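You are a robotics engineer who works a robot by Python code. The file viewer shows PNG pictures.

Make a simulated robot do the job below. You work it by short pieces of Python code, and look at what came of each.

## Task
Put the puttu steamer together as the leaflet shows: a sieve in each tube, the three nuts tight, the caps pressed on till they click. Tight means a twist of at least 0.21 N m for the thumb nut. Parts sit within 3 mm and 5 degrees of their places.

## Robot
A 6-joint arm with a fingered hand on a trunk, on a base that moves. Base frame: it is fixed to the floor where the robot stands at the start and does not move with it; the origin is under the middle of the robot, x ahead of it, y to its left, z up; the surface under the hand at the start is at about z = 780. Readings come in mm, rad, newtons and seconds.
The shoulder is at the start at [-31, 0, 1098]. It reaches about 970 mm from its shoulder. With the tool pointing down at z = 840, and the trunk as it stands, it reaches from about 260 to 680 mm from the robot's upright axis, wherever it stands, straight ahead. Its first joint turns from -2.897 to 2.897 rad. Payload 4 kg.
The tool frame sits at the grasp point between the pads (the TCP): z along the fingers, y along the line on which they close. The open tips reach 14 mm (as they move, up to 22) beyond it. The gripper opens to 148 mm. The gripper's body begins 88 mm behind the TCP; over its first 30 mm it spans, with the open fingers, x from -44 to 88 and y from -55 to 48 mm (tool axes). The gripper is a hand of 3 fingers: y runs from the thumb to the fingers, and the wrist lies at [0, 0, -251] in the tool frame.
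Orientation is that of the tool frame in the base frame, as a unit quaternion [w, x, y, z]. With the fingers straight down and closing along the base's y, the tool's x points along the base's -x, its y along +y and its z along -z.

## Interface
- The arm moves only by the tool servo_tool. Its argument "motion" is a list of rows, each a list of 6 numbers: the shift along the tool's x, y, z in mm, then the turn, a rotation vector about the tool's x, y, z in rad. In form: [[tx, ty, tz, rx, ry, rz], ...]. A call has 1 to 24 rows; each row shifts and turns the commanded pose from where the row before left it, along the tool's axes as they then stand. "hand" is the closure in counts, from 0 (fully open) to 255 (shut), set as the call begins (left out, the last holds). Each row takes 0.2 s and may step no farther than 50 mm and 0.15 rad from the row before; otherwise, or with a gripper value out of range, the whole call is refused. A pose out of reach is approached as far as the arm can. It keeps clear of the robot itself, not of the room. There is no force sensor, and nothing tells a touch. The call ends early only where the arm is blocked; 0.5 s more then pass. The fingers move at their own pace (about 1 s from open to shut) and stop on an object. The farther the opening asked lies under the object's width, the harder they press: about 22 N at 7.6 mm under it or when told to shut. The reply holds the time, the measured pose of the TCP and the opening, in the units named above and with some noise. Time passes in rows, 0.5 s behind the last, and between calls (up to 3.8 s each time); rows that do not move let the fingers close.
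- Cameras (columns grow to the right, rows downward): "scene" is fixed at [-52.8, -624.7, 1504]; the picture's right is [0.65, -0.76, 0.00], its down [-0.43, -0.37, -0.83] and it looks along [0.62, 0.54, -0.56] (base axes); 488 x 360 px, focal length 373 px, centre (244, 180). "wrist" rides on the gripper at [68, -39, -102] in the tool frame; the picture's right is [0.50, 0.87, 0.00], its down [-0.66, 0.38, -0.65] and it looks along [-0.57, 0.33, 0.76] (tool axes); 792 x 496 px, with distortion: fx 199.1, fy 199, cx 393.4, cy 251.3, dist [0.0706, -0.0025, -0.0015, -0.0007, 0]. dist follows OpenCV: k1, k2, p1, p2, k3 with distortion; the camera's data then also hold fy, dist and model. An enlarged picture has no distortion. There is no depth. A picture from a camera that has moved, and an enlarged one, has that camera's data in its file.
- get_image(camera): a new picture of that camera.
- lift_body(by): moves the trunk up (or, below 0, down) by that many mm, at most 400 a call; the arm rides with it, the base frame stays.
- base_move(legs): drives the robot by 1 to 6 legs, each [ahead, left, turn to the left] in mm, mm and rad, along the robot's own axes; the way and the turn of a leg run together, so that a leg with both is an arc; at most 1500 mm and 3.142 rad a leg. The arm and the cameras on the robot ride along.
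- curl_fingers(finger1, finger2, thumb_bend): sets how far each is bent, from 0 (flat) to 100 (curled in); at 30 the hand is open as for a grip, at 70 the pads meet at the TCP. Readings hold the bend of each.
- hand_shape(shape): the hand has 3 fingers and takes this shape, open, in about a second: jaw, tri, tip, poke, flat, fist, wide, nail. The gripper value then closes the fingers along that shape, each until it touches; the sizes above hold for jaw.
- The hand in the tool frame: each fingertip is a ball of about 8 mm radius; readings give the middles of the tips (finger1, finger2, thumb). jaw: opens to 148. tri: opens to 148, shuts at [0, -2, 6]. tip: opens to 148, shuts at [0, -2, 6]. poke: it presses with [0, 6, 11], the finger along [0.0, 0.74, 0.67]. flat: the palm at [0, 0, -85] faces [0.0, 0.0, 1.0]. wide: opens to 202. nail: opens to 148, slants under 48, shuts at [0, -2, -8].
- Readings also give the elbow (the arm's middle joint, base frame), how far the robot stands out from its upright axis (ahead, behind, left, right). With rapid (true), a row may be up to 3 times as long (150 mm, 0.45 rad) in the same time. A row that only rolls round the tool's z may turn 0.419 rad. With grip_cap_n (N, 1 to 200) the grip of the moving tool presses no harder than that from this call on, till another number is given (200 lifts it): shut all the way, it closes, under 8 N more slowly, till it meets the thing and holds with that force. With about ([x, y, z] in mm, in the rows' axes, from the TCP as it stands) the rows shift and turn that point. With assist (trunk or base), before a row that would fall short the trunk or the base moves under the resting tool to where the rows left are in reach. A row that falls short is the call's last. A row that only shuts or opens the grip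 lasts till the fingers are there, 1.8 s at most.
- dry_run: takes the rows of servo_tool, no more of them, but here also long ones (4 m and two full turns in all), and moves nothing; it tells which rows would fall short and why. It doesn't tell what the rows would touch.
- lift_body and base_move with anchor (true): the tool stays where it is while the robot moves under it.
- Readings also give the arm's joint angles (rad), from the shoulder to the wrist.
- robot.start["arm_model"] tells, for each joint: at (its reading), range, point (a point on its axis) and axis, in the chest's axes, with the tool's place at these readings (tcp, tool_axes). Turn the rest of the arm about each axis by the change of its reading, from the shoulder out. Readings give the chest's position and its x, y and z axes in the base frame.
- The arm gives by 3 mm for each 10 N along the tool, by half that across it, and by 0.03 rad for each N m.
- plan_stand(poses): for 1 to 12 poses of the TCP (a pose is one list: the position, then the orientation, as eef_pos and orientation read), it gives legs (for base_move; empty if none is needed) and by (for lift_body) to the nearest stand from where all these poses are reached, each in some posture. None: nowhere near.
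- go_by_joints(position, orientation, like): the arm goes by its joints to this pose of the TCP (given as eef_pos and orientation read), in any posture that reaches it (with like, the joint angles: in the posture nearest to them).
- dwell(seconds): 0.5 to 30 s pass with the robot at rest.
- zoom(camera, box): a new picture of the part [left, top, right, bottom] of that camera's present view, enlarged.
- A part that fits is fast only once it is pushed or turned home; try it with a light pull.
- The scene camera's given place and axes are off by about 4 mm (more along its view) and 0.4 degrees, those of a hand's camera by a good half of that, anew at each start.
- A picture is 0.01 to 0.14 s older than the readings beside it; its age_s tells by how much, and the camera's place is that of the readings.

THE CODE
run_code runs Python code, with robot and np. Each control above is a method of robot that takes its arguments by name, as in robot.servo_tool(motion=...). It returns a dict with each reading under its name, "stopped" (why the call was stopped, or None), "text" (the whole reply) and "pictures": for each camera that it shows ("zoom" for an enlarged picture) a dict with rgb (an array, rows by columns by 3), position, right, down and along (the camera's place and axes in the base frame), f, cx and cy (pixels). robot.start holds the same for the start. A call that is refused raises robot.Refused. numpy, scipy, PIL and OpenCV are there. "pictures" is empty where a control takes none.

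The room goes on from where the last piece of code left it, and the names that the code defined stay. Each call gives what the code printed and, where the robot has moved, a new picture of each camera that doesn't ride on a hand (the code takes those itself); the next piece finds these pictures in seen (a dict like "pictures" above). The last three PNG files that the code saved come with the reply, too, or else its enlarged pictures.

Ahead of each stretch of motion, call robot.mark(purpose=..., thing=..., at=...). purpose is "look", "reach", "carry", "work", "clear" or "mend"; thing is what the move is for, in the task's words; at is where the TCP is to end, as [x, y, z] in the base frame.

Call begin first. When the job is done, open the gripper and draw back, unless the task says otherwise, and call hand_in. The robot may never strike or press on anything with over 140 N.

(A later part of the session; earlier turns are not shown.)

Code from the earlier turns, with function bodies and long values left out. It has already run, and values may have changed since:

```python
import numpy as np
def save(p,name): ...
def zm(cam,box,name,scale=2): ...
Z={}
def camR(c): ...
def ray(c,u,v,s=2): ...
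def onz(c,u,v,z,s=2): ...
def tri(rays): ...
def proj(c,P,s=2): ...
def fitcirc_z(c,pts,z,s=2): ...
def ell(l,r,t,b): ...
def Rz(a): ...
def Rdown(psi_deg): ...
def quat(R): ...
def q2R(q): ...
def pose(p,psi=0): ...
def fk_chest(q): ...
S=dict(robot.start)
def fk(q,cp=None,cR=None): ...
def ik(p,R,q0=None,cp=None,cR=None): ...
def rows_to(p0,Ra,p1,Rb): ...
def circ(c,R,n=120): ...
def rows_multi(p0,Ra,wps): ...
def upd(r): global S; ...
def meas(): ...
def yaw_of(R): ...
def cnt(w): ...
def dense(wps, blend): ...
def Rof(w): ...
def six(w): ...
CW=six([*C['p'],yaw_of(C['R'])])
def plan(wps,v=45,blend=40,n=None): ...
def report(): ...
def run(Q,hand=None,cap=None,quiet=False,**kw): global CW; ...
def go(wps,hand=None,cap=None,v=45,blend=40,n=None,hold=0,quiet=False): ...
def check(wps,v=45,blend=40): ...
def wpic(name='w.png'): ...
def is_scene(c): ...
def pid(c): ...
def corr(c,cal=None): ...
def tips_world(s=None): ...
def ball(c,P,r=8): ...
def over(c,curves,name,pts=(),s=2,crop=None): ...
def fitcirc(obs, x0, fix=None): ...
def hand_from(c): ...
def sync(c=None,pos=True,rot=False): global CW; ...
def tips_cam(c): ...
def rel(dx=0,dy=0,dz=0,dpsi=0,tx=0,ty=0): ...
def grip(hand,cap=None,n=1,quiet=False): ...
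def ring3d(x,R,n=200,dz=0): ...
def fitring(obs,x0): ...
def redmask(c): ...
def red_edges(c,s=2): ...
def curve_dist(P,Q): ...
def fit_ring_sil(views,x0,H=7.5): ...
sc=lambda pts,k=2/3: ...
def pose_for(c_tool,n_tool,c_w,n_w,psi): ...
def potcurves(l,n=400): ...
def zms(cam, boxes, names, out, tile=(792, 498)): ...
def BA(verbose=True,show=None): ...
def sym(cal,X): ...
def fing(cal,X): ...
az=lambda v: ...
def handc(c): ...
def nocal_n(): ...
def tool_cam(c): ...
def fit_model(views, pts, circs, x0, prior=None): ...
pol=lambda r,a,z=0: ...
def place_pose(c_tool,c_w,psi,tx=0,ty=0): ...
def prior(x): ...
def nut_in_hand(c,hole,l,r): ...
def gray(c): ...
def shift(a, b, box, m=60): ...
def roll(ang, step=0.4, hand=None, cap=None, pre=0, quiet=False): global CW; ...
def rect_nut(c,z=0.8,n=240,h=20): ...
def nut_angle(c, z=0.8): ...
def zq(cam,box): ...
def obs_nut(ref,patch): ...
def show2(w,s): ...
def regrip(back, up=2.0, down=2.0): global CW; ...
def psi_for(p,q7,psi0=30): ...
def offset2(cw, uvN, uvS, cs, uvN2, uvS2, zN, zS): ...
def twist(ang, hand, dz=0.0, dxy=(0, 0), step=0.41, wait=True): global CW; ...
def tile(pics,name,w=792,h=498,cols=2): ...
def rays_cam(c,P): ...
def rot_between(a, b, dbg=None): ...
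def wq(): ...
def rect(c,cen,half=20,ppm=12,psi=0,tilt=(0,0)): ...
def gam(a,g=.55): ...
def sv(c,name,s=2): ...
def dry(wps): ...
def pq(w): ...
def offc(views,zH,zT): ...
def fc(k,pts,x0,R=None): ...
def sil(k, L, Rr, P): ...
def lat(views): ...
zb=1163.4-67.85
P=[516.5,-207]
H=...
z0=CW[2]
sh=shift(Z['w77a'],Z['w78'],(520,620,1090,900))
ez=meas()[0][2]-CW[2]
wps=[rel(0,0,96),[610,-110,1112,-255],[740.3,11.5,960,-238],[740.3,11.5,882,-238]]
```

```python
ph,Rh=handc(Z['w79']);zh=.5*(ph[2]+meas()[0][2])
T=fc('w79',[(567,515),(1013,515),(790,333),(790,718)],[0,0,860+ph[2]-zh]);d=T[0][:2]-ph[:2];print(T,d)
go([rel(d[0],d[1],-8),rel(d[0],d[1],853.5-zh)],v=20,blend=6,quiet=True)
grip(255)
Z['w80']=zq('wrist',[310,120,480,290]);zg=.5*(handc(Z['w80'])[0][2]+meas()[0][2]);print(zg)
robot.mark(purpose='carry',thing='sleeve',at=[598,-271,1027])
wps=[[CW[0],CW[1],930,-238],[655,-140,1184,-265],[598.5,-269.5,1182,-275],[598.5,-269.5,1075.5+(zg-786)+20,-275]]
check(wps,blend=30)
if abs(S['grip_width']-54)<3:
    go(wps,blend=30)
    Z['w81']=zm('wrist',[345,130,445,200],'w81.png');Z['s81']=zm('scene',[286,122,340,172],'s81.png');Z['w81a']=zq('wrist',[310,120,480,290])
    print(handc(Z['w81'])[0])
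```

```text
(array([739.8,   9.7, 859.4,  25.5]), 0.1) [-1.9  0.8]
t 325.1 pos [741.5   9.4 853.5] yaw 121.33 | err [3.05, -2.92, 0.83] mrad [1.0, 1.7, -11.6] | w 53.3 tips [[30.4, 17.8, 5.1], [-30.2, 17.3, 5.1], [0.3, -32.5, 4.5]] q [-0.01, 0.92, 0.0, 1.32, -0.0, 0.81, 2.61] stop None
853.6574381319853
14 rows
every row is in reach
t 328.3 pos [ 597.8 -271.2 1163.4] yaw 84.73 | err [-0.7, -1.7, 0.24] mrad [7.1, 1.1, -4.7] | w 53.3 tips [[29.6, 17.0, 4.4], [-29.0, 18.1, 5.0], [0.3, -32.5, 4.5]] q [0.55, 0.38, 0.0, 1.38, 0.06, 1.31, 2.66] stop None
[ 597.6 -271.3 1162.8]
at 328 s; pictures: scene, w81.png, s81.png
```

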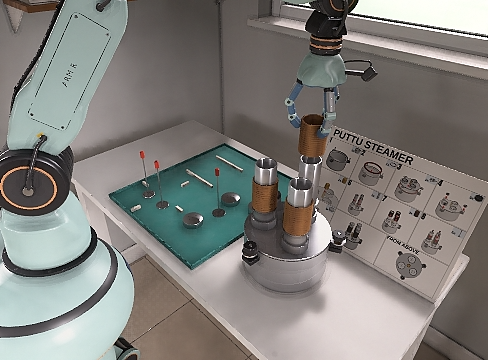

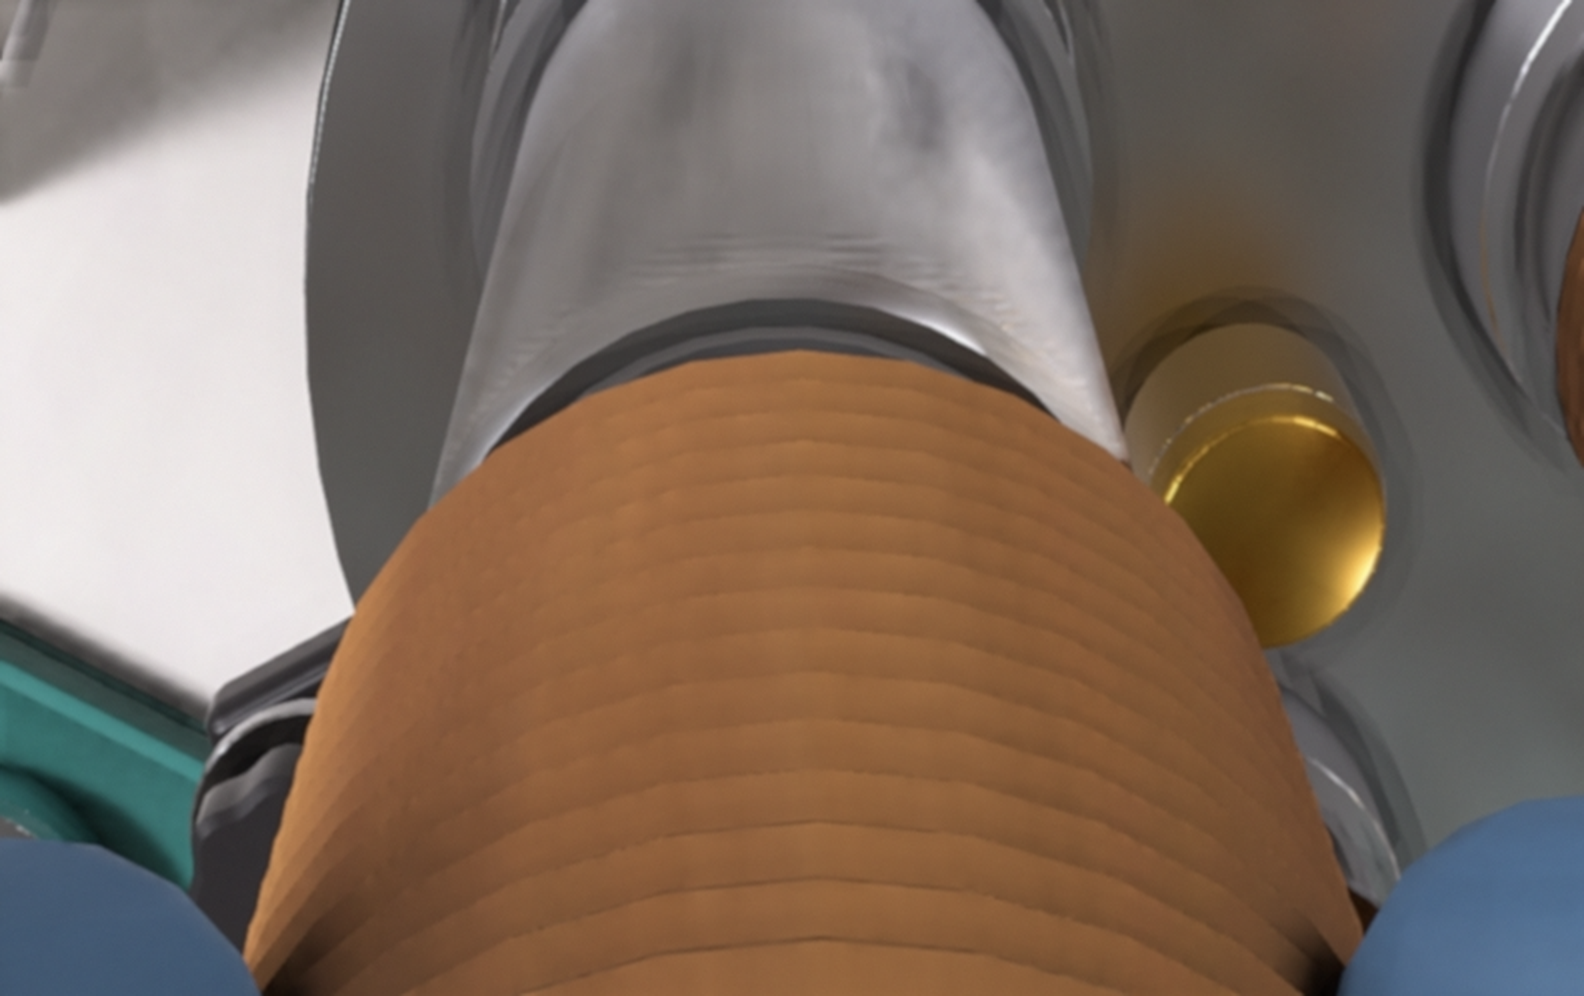

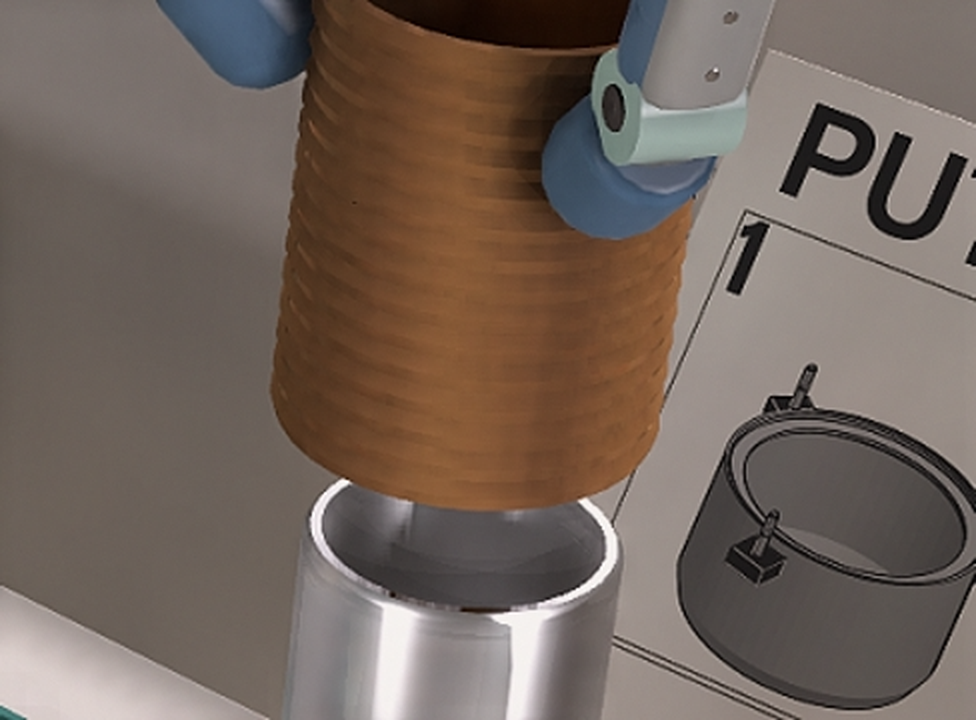

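```python
zb=1163.1-67.65;P=[598,-271.3]
H=fc('w81',[(800,350),(685,363),(585,397),(495,450),(420,516),(355,612),(915,361),(1015,395),(1100,447),(1180,516),(1240,600)],[0,0,zb+.8],29.3)[0]
Tw=fc('w81',[(795,299),(680,318),(580,365),(505,430),(910,320),(1010,375),(1050,412)],[0,0,1075.5],23.5)[0];print(H,Tw)
mv=lat([('w81',H,sil('w81',[(492,260),(440,470)],[(1070,240),(1120,440)],P)[0]),('s81',sil('s81',[(287,230),(271,385)],[(683,260),(661,420)],P)[0],sil('s81',[(301,545),(283,700)],[(622,570),(602,700)],P)[0])])
print(fc('s81',[(272,400),(310,458),(390,497),(490,511),(580,498),(640,462),(658,430)],[0,0,zb+.8]),fc('s81',[(308,522),(617,550),(490,613),(380,593),(570,598)],[0,0,1075.5]))
```

```text
[ 596.5 -271.  1096.3   29.3] [ 598.2 -273.1 1075.5   23.5]
w81 [ 596.5 -271. ] [ 597.5 -271.5] across -0.70
s81 [ 596.9 -269.3] [ 598.  -271.3] across -2.32
move [ 1.6 -1.8]
(array([ 596.4, -269.5, 1096.3,   29.2]), 0.5) (array([ 597.1, -271.6, 1075.5,   23.9]), 0.1)
at 328 s; pictures: none, as the robot has not moved
```

```python
z0=CW[2]
go([rel(1.4,-1.8,-6),rel(1.4,-1.8,-31)],v=12,blend=4)
Z['w82']=zq('wrist',[310,120,480,290]);sh=shift(Z['w81a'],Z['w82'],(520,620,1090,900));ez=meas()[0][2]-CW[2];print(sh,ez)
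if np.abs(sh[0]).max()<8 and ez<3:
    go([rel(0,0,(z0-(zb-958.8)-2)-CW[2])],v=22)
Z['s82']=zm('scene',[240,140,340,256],'s82.png');Z['w82b']=zm('wrist',[310,120,480,290],'w82.png');print(handc(Z['w82b'])[0])
Z['s82s']=zm('scene',[116,144,186,214],'s82s.png')
```

```text
t 329.5 pos [ 598.5 -273.7 1132.9] yaw 84.73 | err [-1.4, -2.4, 0.74] mrad [4.3, 1.2, -4.7] | w 53.3 tips [[29.6, 17.0, 4.4], [-29.0, 18.1, 5.0], [0.3, -32.5, 4.5]] q [0.55, 0.4, 0.0, 1.43, 0.06, 1.23, 2.66] stop None
(array([ -3. , -49.1], dtype=float32), 0.84) 0.7425618680149455
[ 599.1 -272.5 1131. ]
at 330 s; pictures: scene, s82.png, w82.png, s82s.png
```

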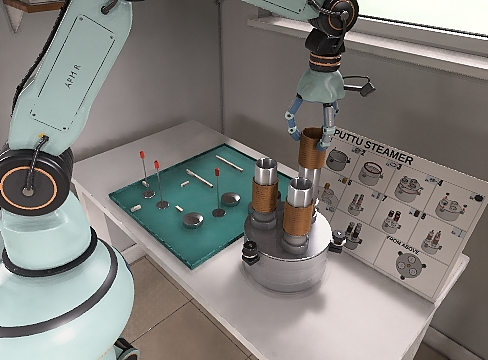

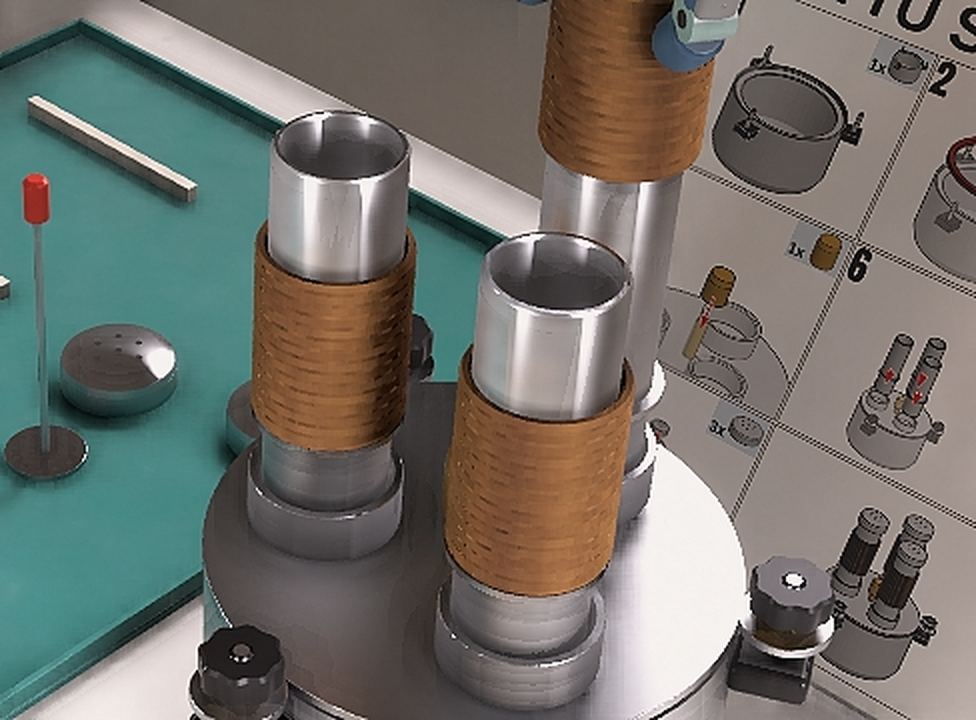

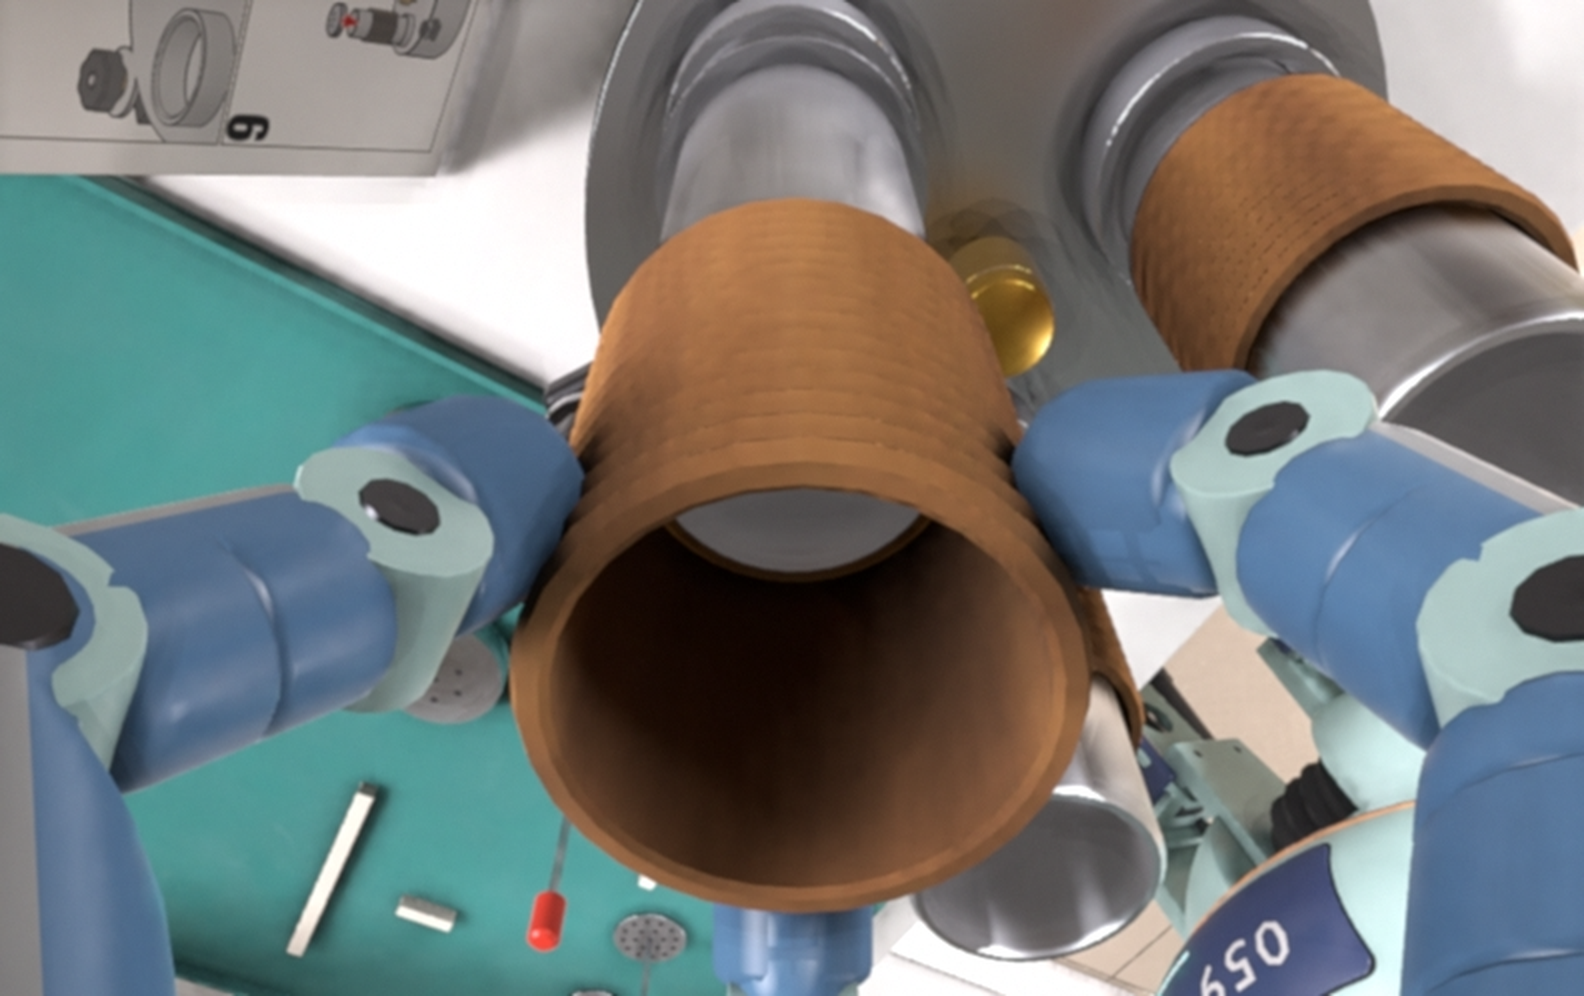

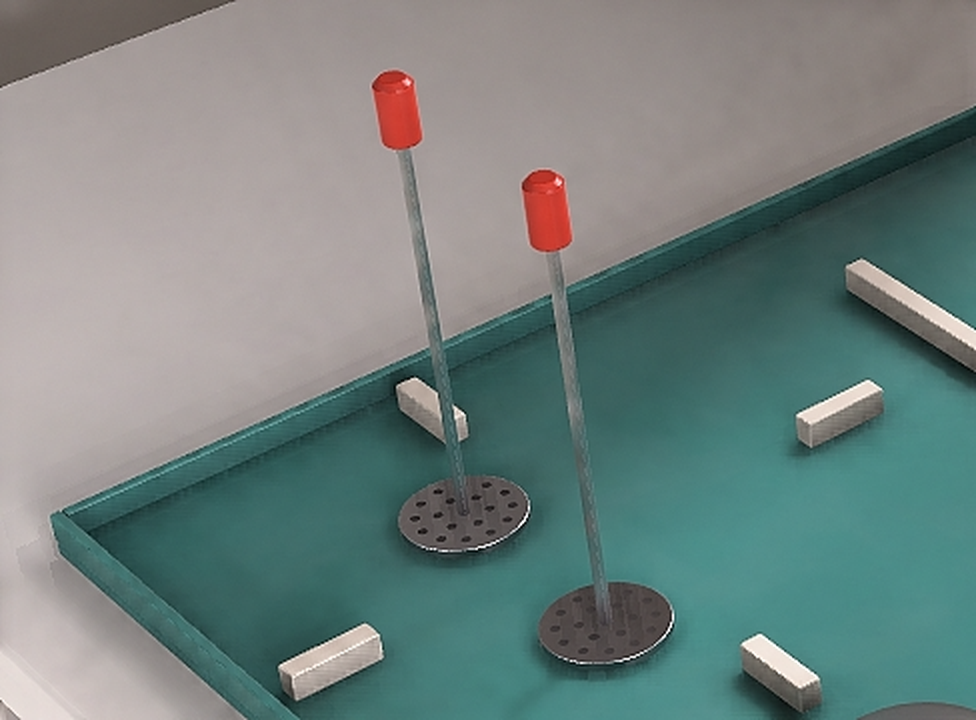

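```python
go([rel(0,0.2,(z0-(zb-958.8)-2)-CW[2])],v=22)
Z['s83']=zm('scene',[280,150,340,236],'s83.png');Z['w83']=zm('wrist',[310,120,480,290],'w83.png');print(handc(Z['w83'])[0])
Z['sk']=zm('scene',[206,160,230,184],'a.png')
```

```text
t 331.3 pos [ 599.7 -275.  1026.2] yaw 84.73 | err [-0.2, -3.9, 1.69] mrad [4.3, 1.2, -4.7] | w 53.3 tips [[29.6, 17.0, 4.4], [-29.0, 18.1, 5.0], [0.3, -32.5, 4.5]] q [0.54, 0.51, 0.0, 1.58, 0.07, 0.97, 2.66] stop None
[ 601.1 -273.6 1025.2]
at 331 s; pictures: scene, s83.png, w83.png, a.png
```

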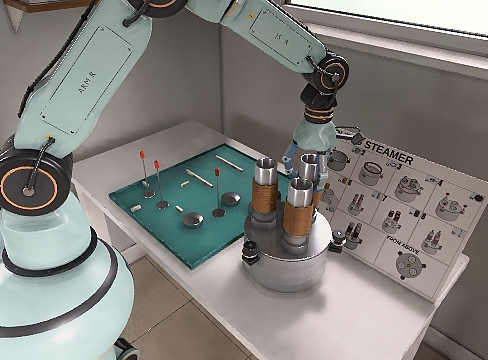

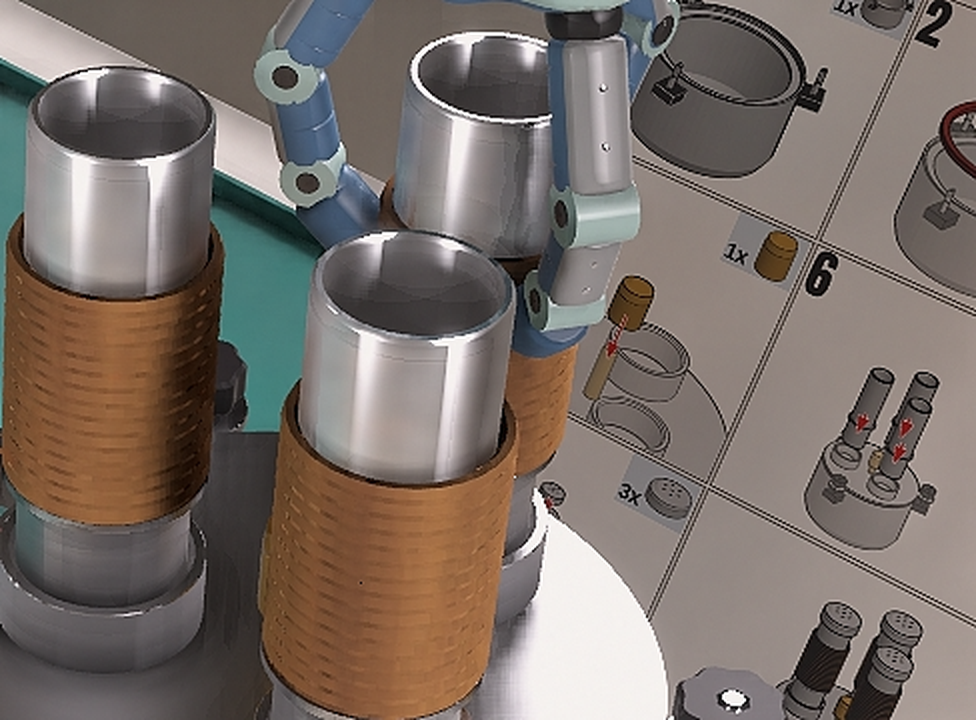

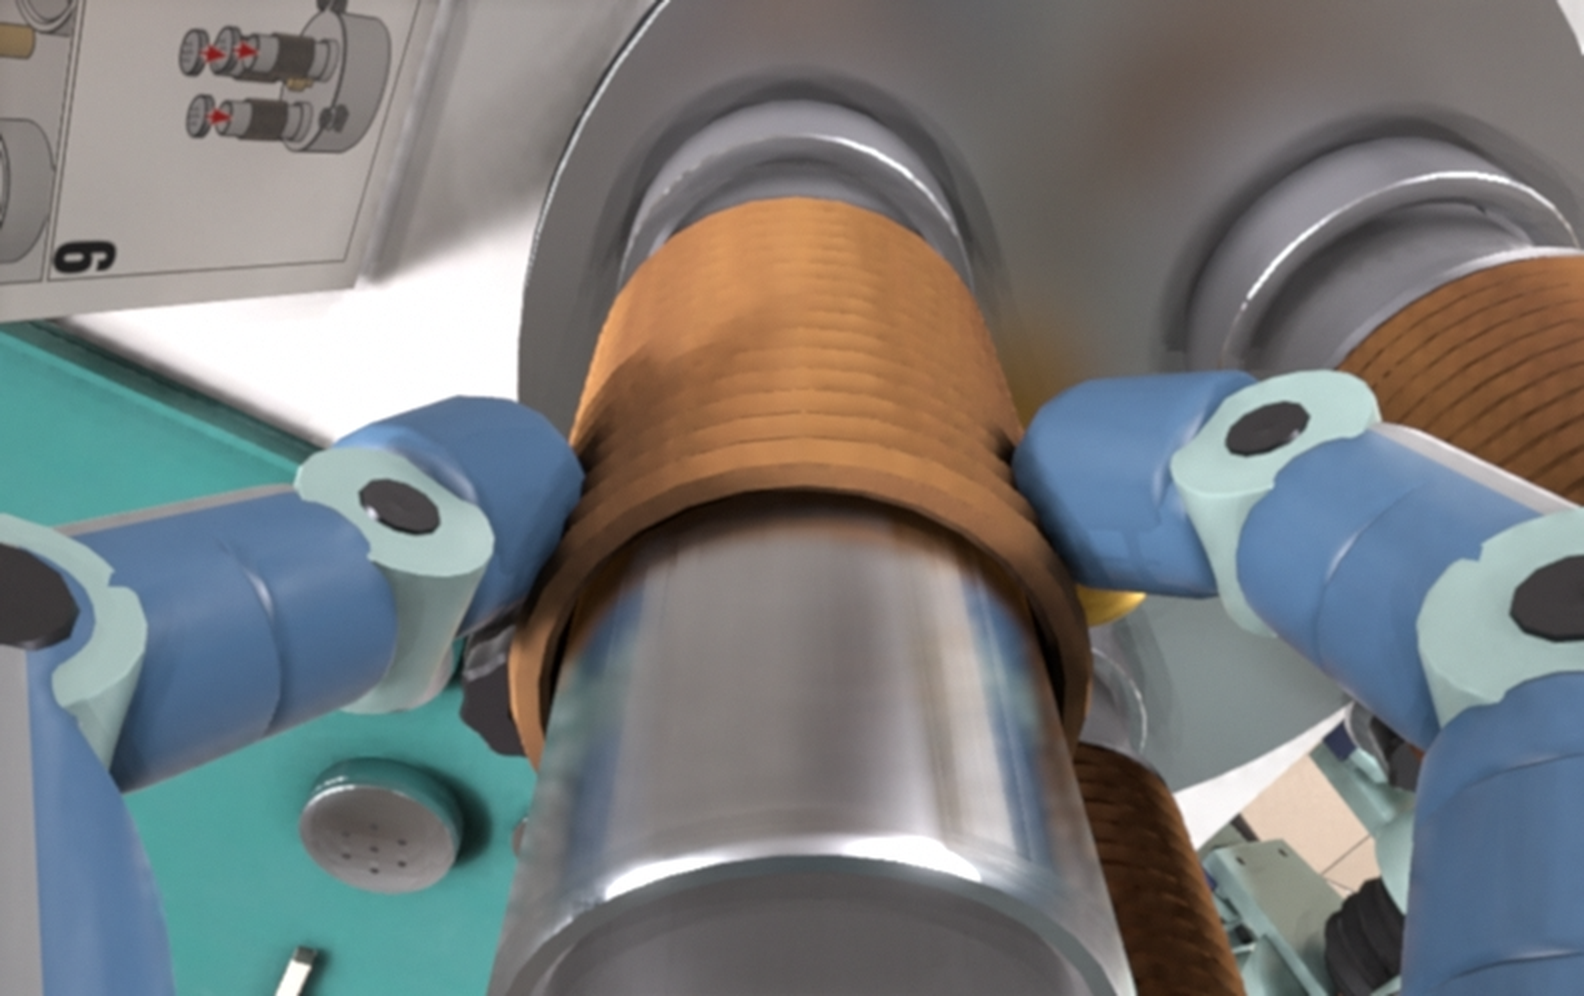

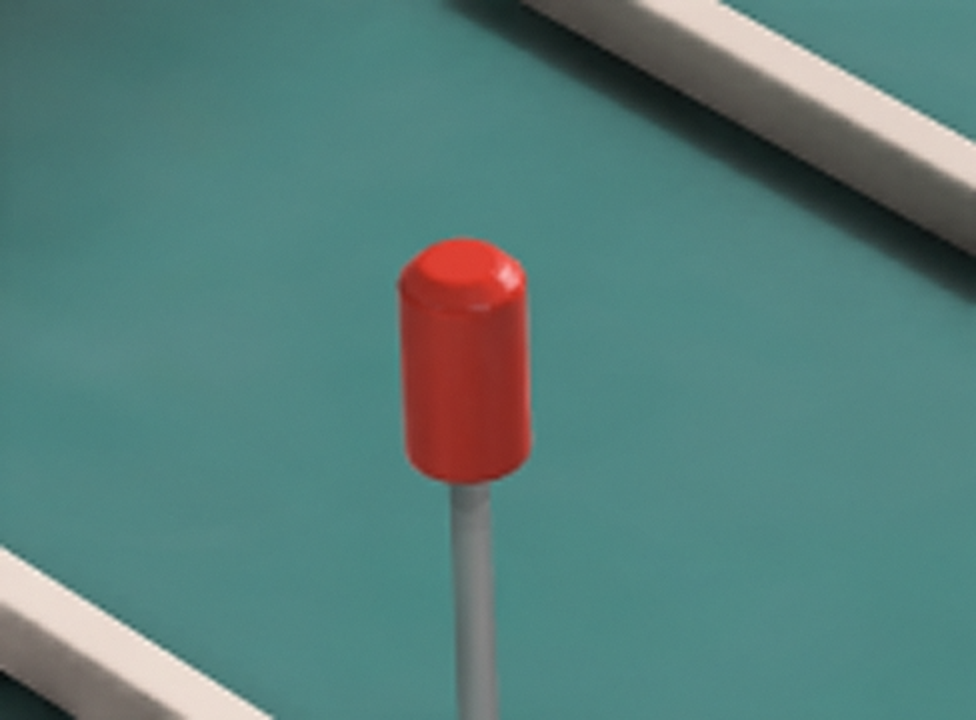

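```python
c=corr(Z['sk']);print('knob',onz(c,463,260,946.4),sil('sk',[(400,300),(405,440)],[(526,300),(531,440)],[571,3.5]))
print('knob bottom',[ (z,proj(c,[571.2-5*.705,3.5-5*.709,z])[0]) for z in (926,924,922,944)])
c=corr(Z['s82s']);print(onz(c,394,79,946.4),onz(c,544,178,946.4),fc('s82s',[(398,518),(531,508),(470,475),(460,550)],[0,0,788]),fc('s82s',[(538,626),(675,617),(612,582),(600,662)],[0,0,788]))
robot.mark(purpose='clear',thing='sleeve',at=[600,-272,1114])
grip(cnt(72),quiet=True)
go([rel(0,0,82)],v=40,quiet=True) if False else None
robot.mark(purpose='reach',thing='sieve',at=[571.2,3.5,947.4])
wps=[rel(0,0,98),[585,-130,1115,-252],[571,5,1030,-228],[571,5,976,-226]]
check(wps,blend=25)
Q=plan(wps,45,25);print(np.round(Q[:,:4]))
```

```text
knob [572.    4.  946.4] (array([571.2,   3.3]), np.float64(5.8864830058450694))
knob bottom [(926, array([468.5, 477.9])), (924, array([469.2, 495.7])), (922, array([469.8, 513.5])), (944, array([462.6, 316. ]))]
[490.8 239.4 946.4] [484.6 162.2 946.4] (array([492.4, 242.4, 788. ,  20.4]), 0.2) (array([486.1, 164.6, 788. ,  20.2]), 0.3)
12 rows
every row is in reach
[[ 600. -271. 1045. -275.]
 [ 600. -271. 1086. -275.]
 [ 598. -257. 1120. -273.]
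 [ 594. -216. 1120. -266.]
 [ 590. -175. 1117. -259.]
 [ 585. -135. 1113. -253.]
 [ 582.  -98. 1095. -246.]
 [ 578.  -64. 1073. -240.]
 [ 575.  -29. 1051. -234.]
 [ 571.    1. 1025. -228.]
 [ 571.    5.  992. -227.]
 [ 571.    5.  976. -226.]]
at 332 s; pictures: scene
```

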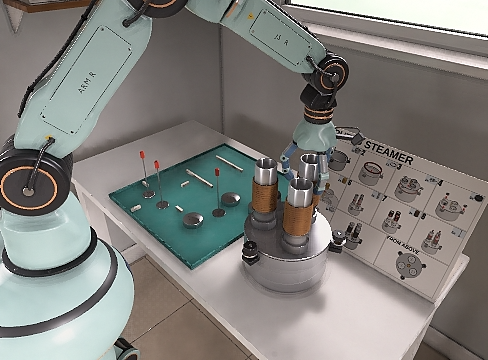

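```python
run(Q)
Z['w84']=zm('wrist',[330,90,460,240],'w84.png');Z['s84']=zm('scene',[240,140,340,256],'s84.png')
print(handc(Z['w84'])[0])
```

```text
t 335.2 pos [571.2   2.  977.4] yaw 133.59 | err [0.2, -3.0, 1.4] mrad [1.6, 3.7, -7.2] | w 72.2 tips [[38.3, 20.9, 5.6], [-38.1, 22.0, 6.1], [0.6, -44.2, 6.6]] q [-0.0, 0.35, 0.0, 2.0, 0.0, 0.69, 2.38] stop None
[573.6   3.7 977.9]
at 335 s; pictures: scene, w84.png, s84.png
```

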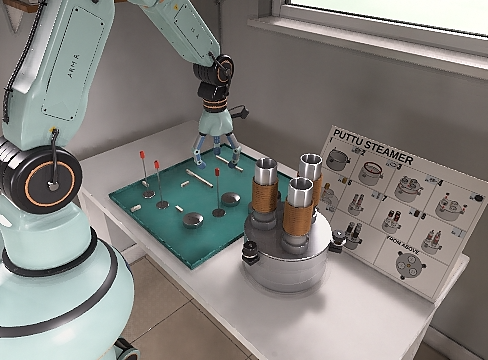

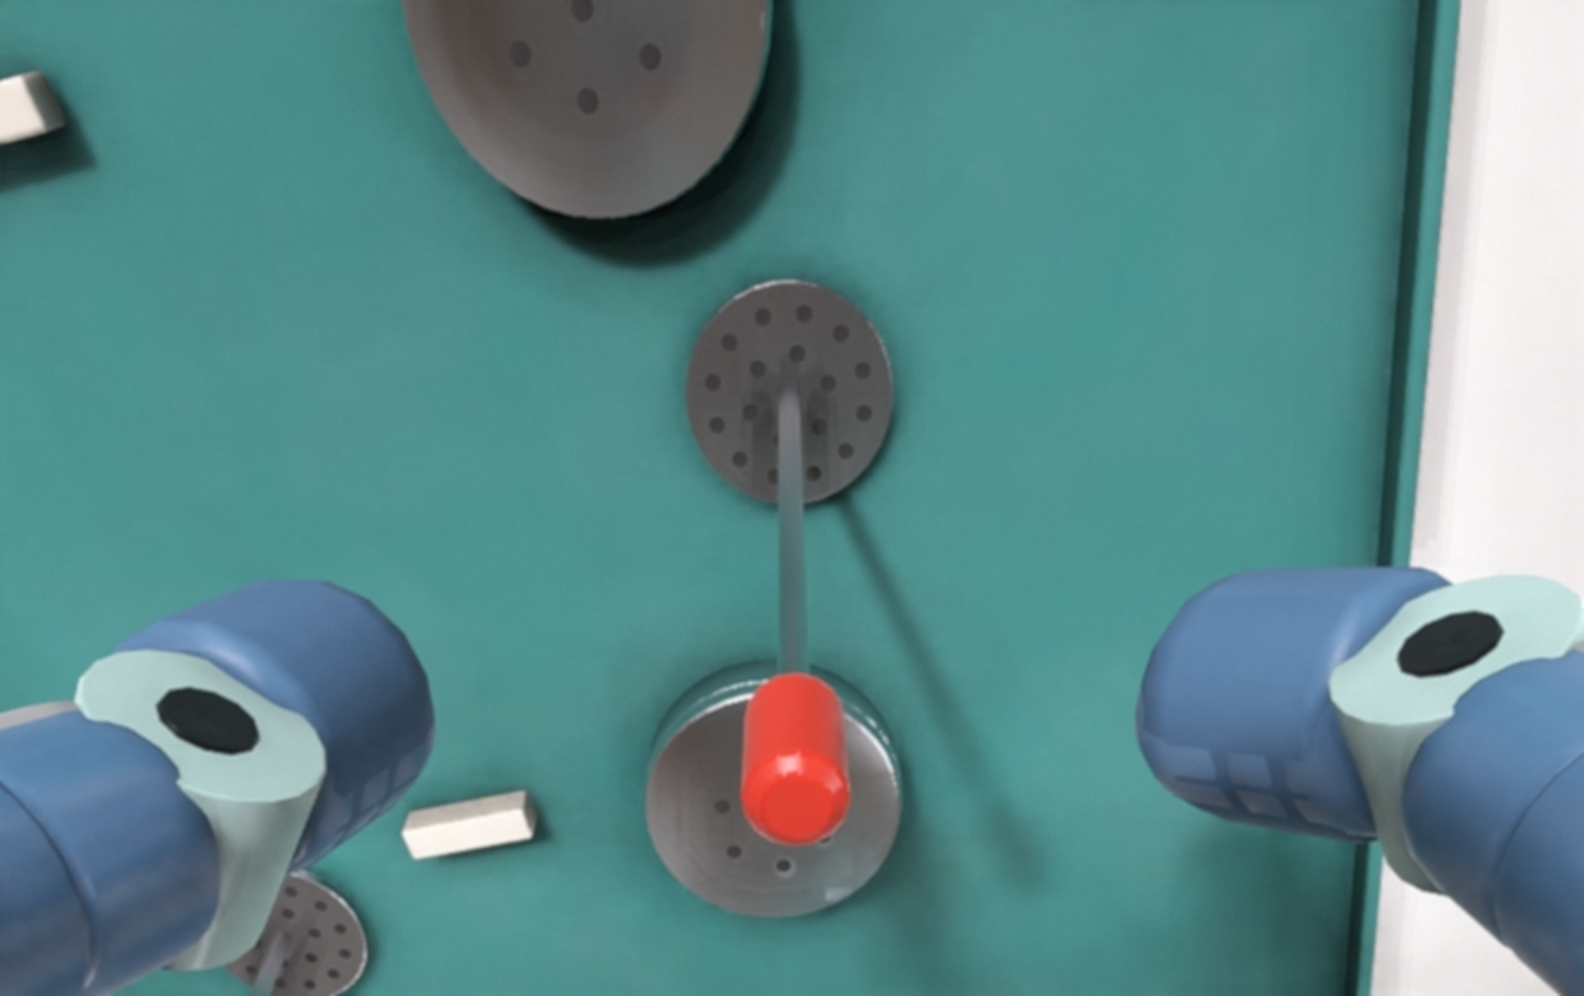

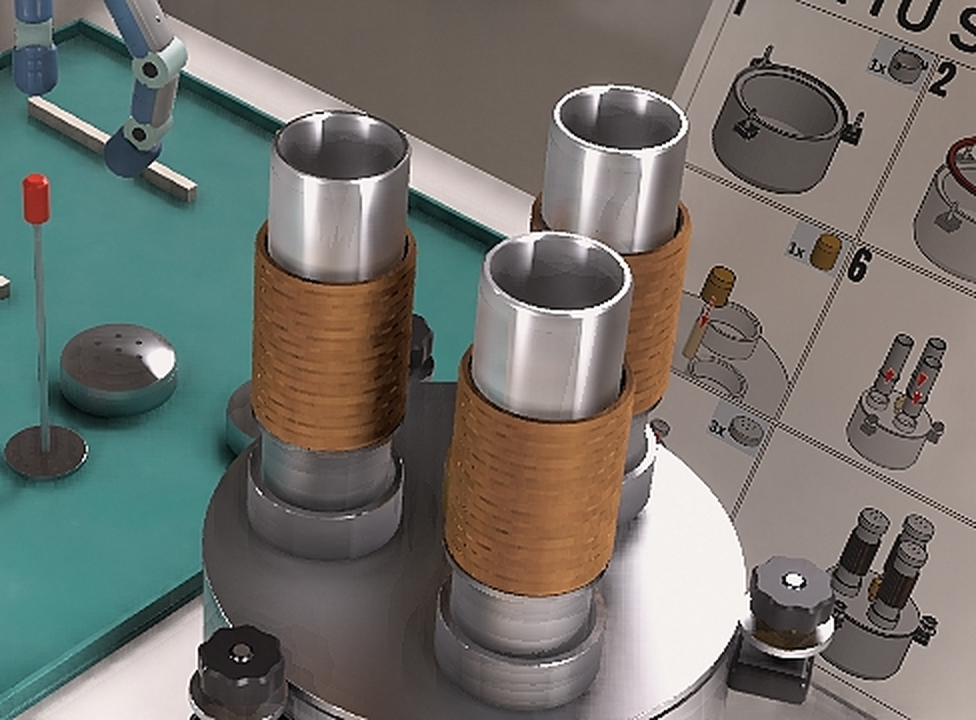

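```python
ph,Rh=handc(Z['w84']);zh=.5*(ph[2]+meas()[0][2])
print(tri([ray(corr(Z['w84']),797,803),ray(corr(Z['sk']),463,260)]))
D=fc('w84',[(686,392),(893,392),(790,280),(760,500),(820,500)],[0,0,788]);print(D)
for z in (945,946,947): print(onz(corr(Z['w84']),797,803,z),ph)
print('tube inner',fc('w59t',[(450,300),(1145,290),(800,65)],[0,0,1104.5]),fc('w59t',[(415,320),(1185,310),(800,29),(800,612)],[0,0,1106.7]))
```

```text
(array([571.9,   3.4, 946.5]), [0.41, 0.41])
(array([571.1,   3.3, 788. ,  20.4]), 0.1)
[571.4   3.3 945. ] [573.6   3.7 977.9]
[571.9   3.1 946. ] [573.6   3.7 977.9]
[572.5   3.  947. ] [573.6   3.7 977.9]
tube inner (array([ 594.4, -272.4, 1104.5,   20.8]), 0.0) (array([ 596.2, -273.7, 1106.7,   22.1]), 0.1)
at 335 s; pictures: none, as the robot has not moved
```

```python
go([rel(-1.8,-.5,-10),rel(-1.8,-.5,946.0-zh)],v=16,blend=6,hand=cnt(24))
Z['w85a']=zq('wrist',[330,120,460,260])
grip(255,cap=10)
Z['w85']=zm('wrist',[330,120,460,260],'w85.png');Z['s85']=zm('scene',[196,150,240,222],'s85.png');print(handc(Z['w85'])[0])
```

```text
t 336.3 pos [571.5   2.6 946.6] yaw 133.59 | err [2.3, -1.9, 2.24] mrad [1.6, 3.7, -7.2] | w 28.9 tips [[17.6, 9.7, 4.7], [-16.1, 8.6, 4.6], [0.1, -19.6, 4.8]] q [-0.0, 0.42, 0.0, 2.02, 0.0, 0.6, 2.38] stop None
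t 337.6 pos [571.6   2.6 946.7] yaw 133.48 | err [2.4, -1.9, 2.34] mrad [2.6, 1.1, -9.0] | w 8.1 tips [[10.1, 6.0, 6.1], [-10.0, 6.9, 5.6], [-0.2, -11.2, 4.9]] q [-0.0, 0.41, 0.0, 2.02, 0.0, 0.6, 2.38] stop None
[570.6   3.7 945.7]
at 338 s; pictures: scene, w85.png, s85.png
```

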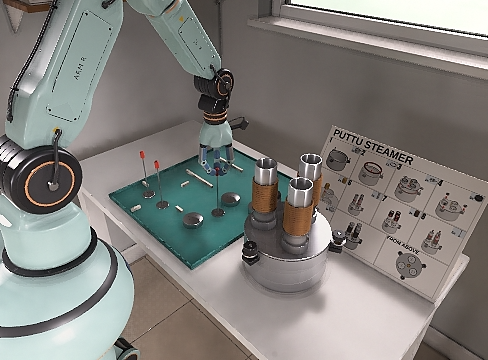

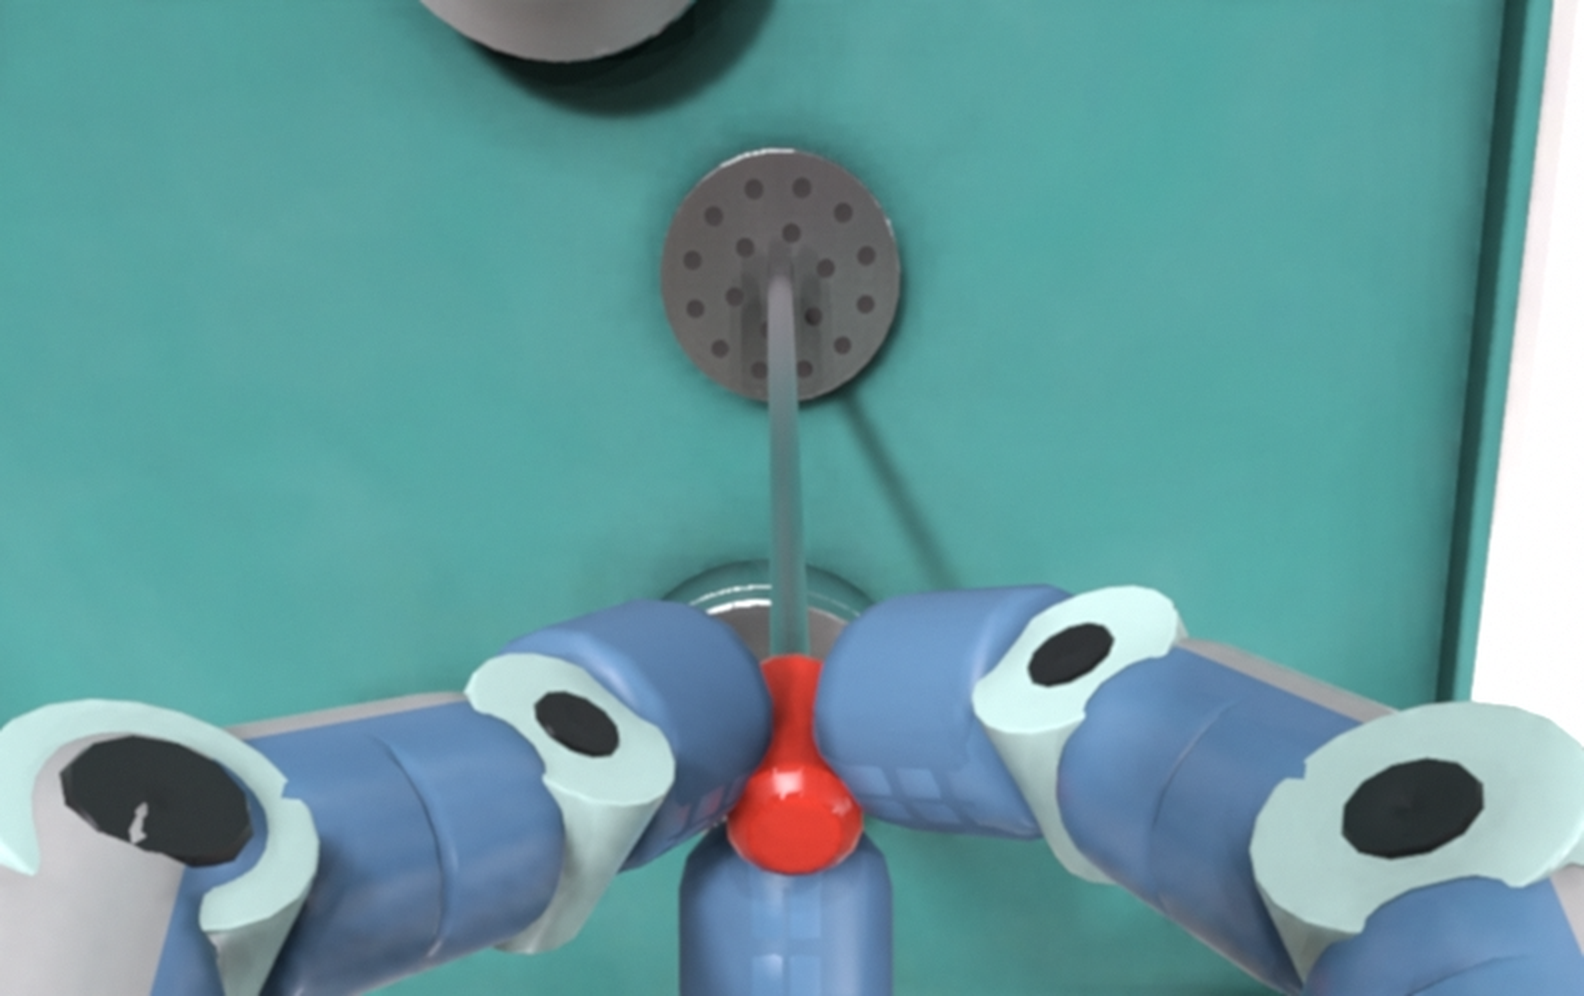

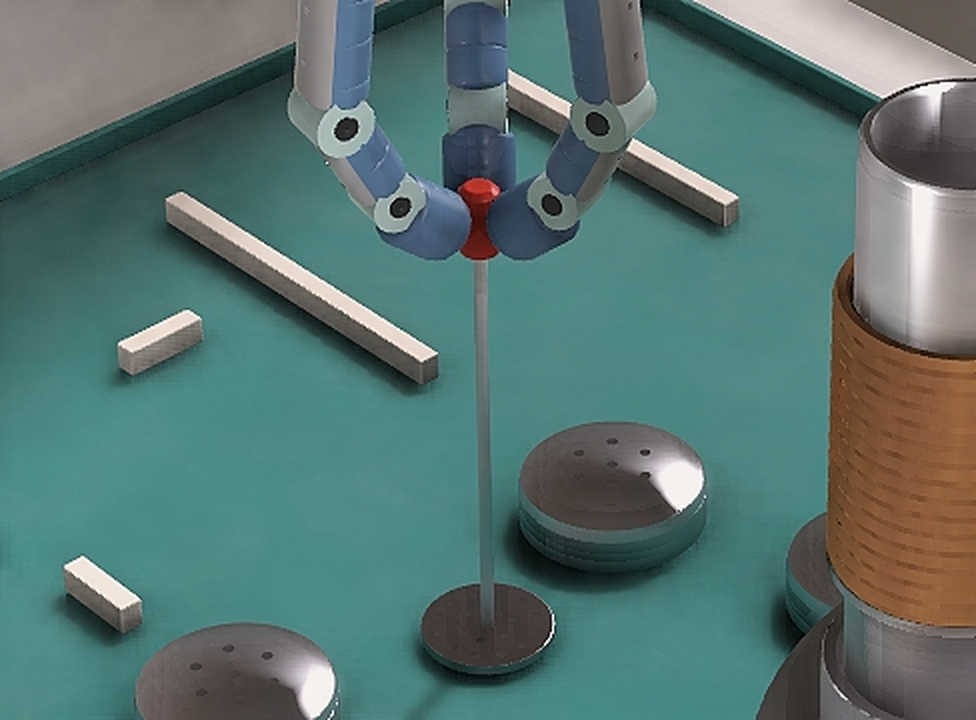

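```python
robot.mark(purpose='carry',thing='sieve',at=[598,-271,1090])
wps=[[CW[0],CW[1],1050,-226],[590,-150,1264,-232],[598.5,-269.8,1264,-236],[598.5,-269.8,1247,-236]]
check(wps,blend=50);go(wps,blend=50,v=38)
Z['w86']=zm('wrist',[345,90,445,190],'w86.png');Z['s86']=zm('scene',[291,136,331,172],'s86.png');print(handc(Z['w86'])[0])
```

```text
13 rows
every row is in reach
t 341.1 pos [ 599.5 -272.9 1249.1] yaw 123.90 | err [1.0, -3.1, 2.1] mrad [0.1, 4.5, -1.8] | w 8.5 tips [[10.3, 5.7, 5.4], [-8.9, 6.1, 4.7], [-0.2, -11.2, 4.9]] q [0.56, 0.38, 0.0, 1.14, 0.05, 1.55, 1.99] stop None
[ 599.  -272.5 1247.3]
at 341 s; pictures: scene, w86.png, s86.png
```

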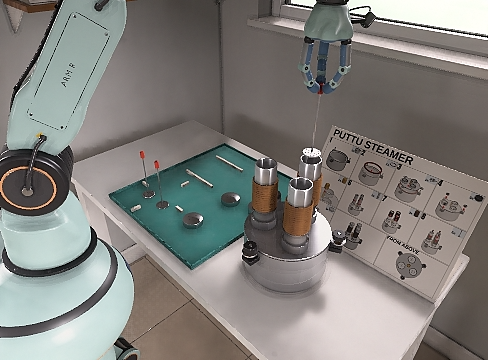

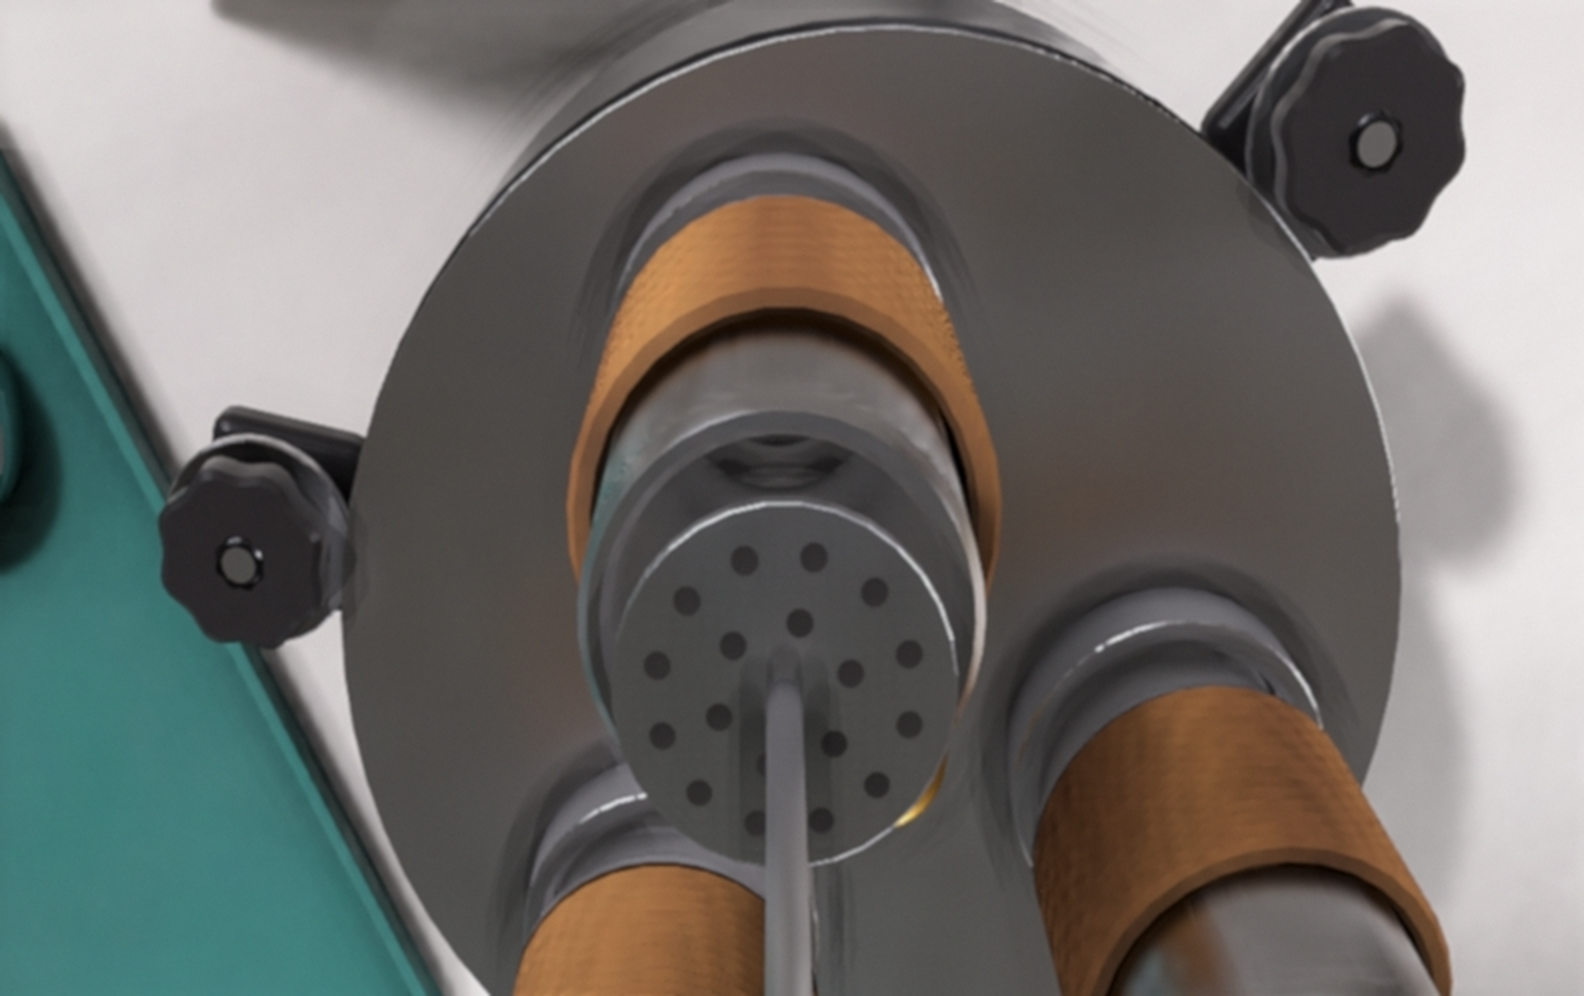

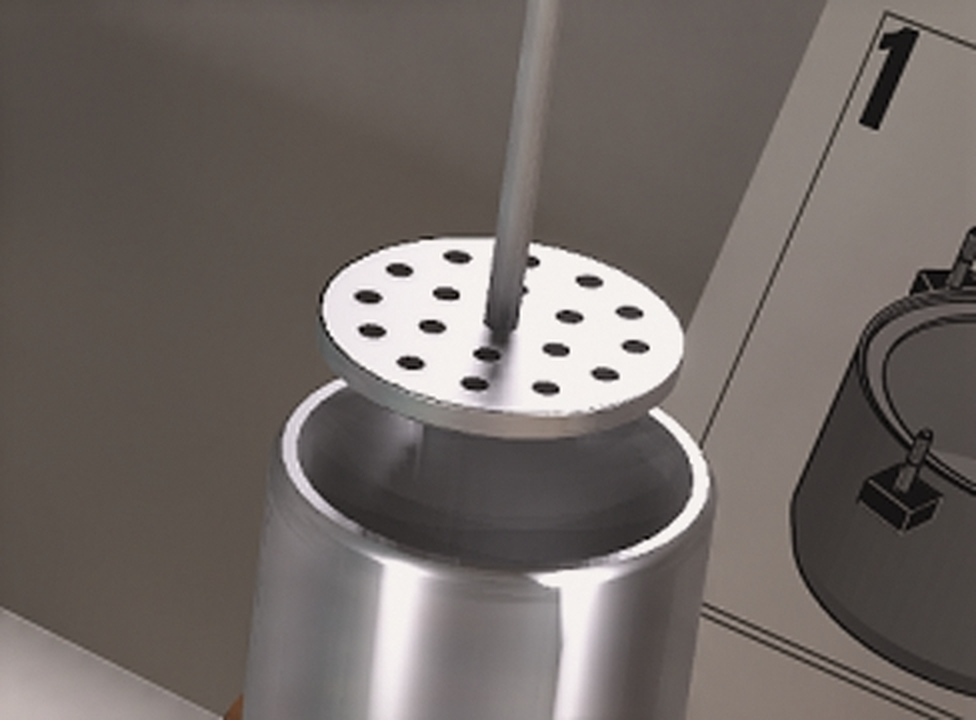

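```python
dw=[(783,502),(613,690),(960,690),(830,862),(660,555),(900,550)];ds=[(321,305),(684,345),(470,237),(535,413)]
tw=[(780,410),(590,600),(975,610),(650,467),(910,467)];ts=[(281,445),(709,485),(520,571),(380,543),(640,553)]
D=fitcirc([(Z['w86'],dw),(Z['s86'],ds)],[598,-272,1090,20.4]);T=fitcirc([(Z['w86'],tw),(Z['s86'],ts)],[598,-272,1075,23.5]);print(D,T)
mv=offc([('w86',dw,tw),('s86',ds,ts)],D[0][2],T[0][2])
Z['w86k']=zq('wrist',[330,120,460,260]);print(shift(Z['w85'],Z['w86k'],(740,760,850,880)))
```

```text
(array([ 596.4, -271.9, 1093.5,   20.1]), array([ 0.4, -0.5,  0.5, -0.1,  0.3,  0.3,  0.6, -0.8, -0.3, -0.5])) (array([ 597.6, -272.2, 1075.5,   23.9]), array([ 0.8, -0.8,  0. ,  0.2,  0.3,  0.4, -0.6, -0. ,  0.2, -0.4]))
w86 held [ 596.5 -272.4 1093.5   20.1] target [ 598.5 -273.  1075.5   23.4]
s86 held [ 595.9 -271.3 1093.5   19.8] target [ 597.3 -271.8 1075.5   23.8]
move [ 1.5 -0.4]
(array([-2.3, -4. ], dtype=float32), 0.89)
at 341 s; pictures: 754_zoom.png
```

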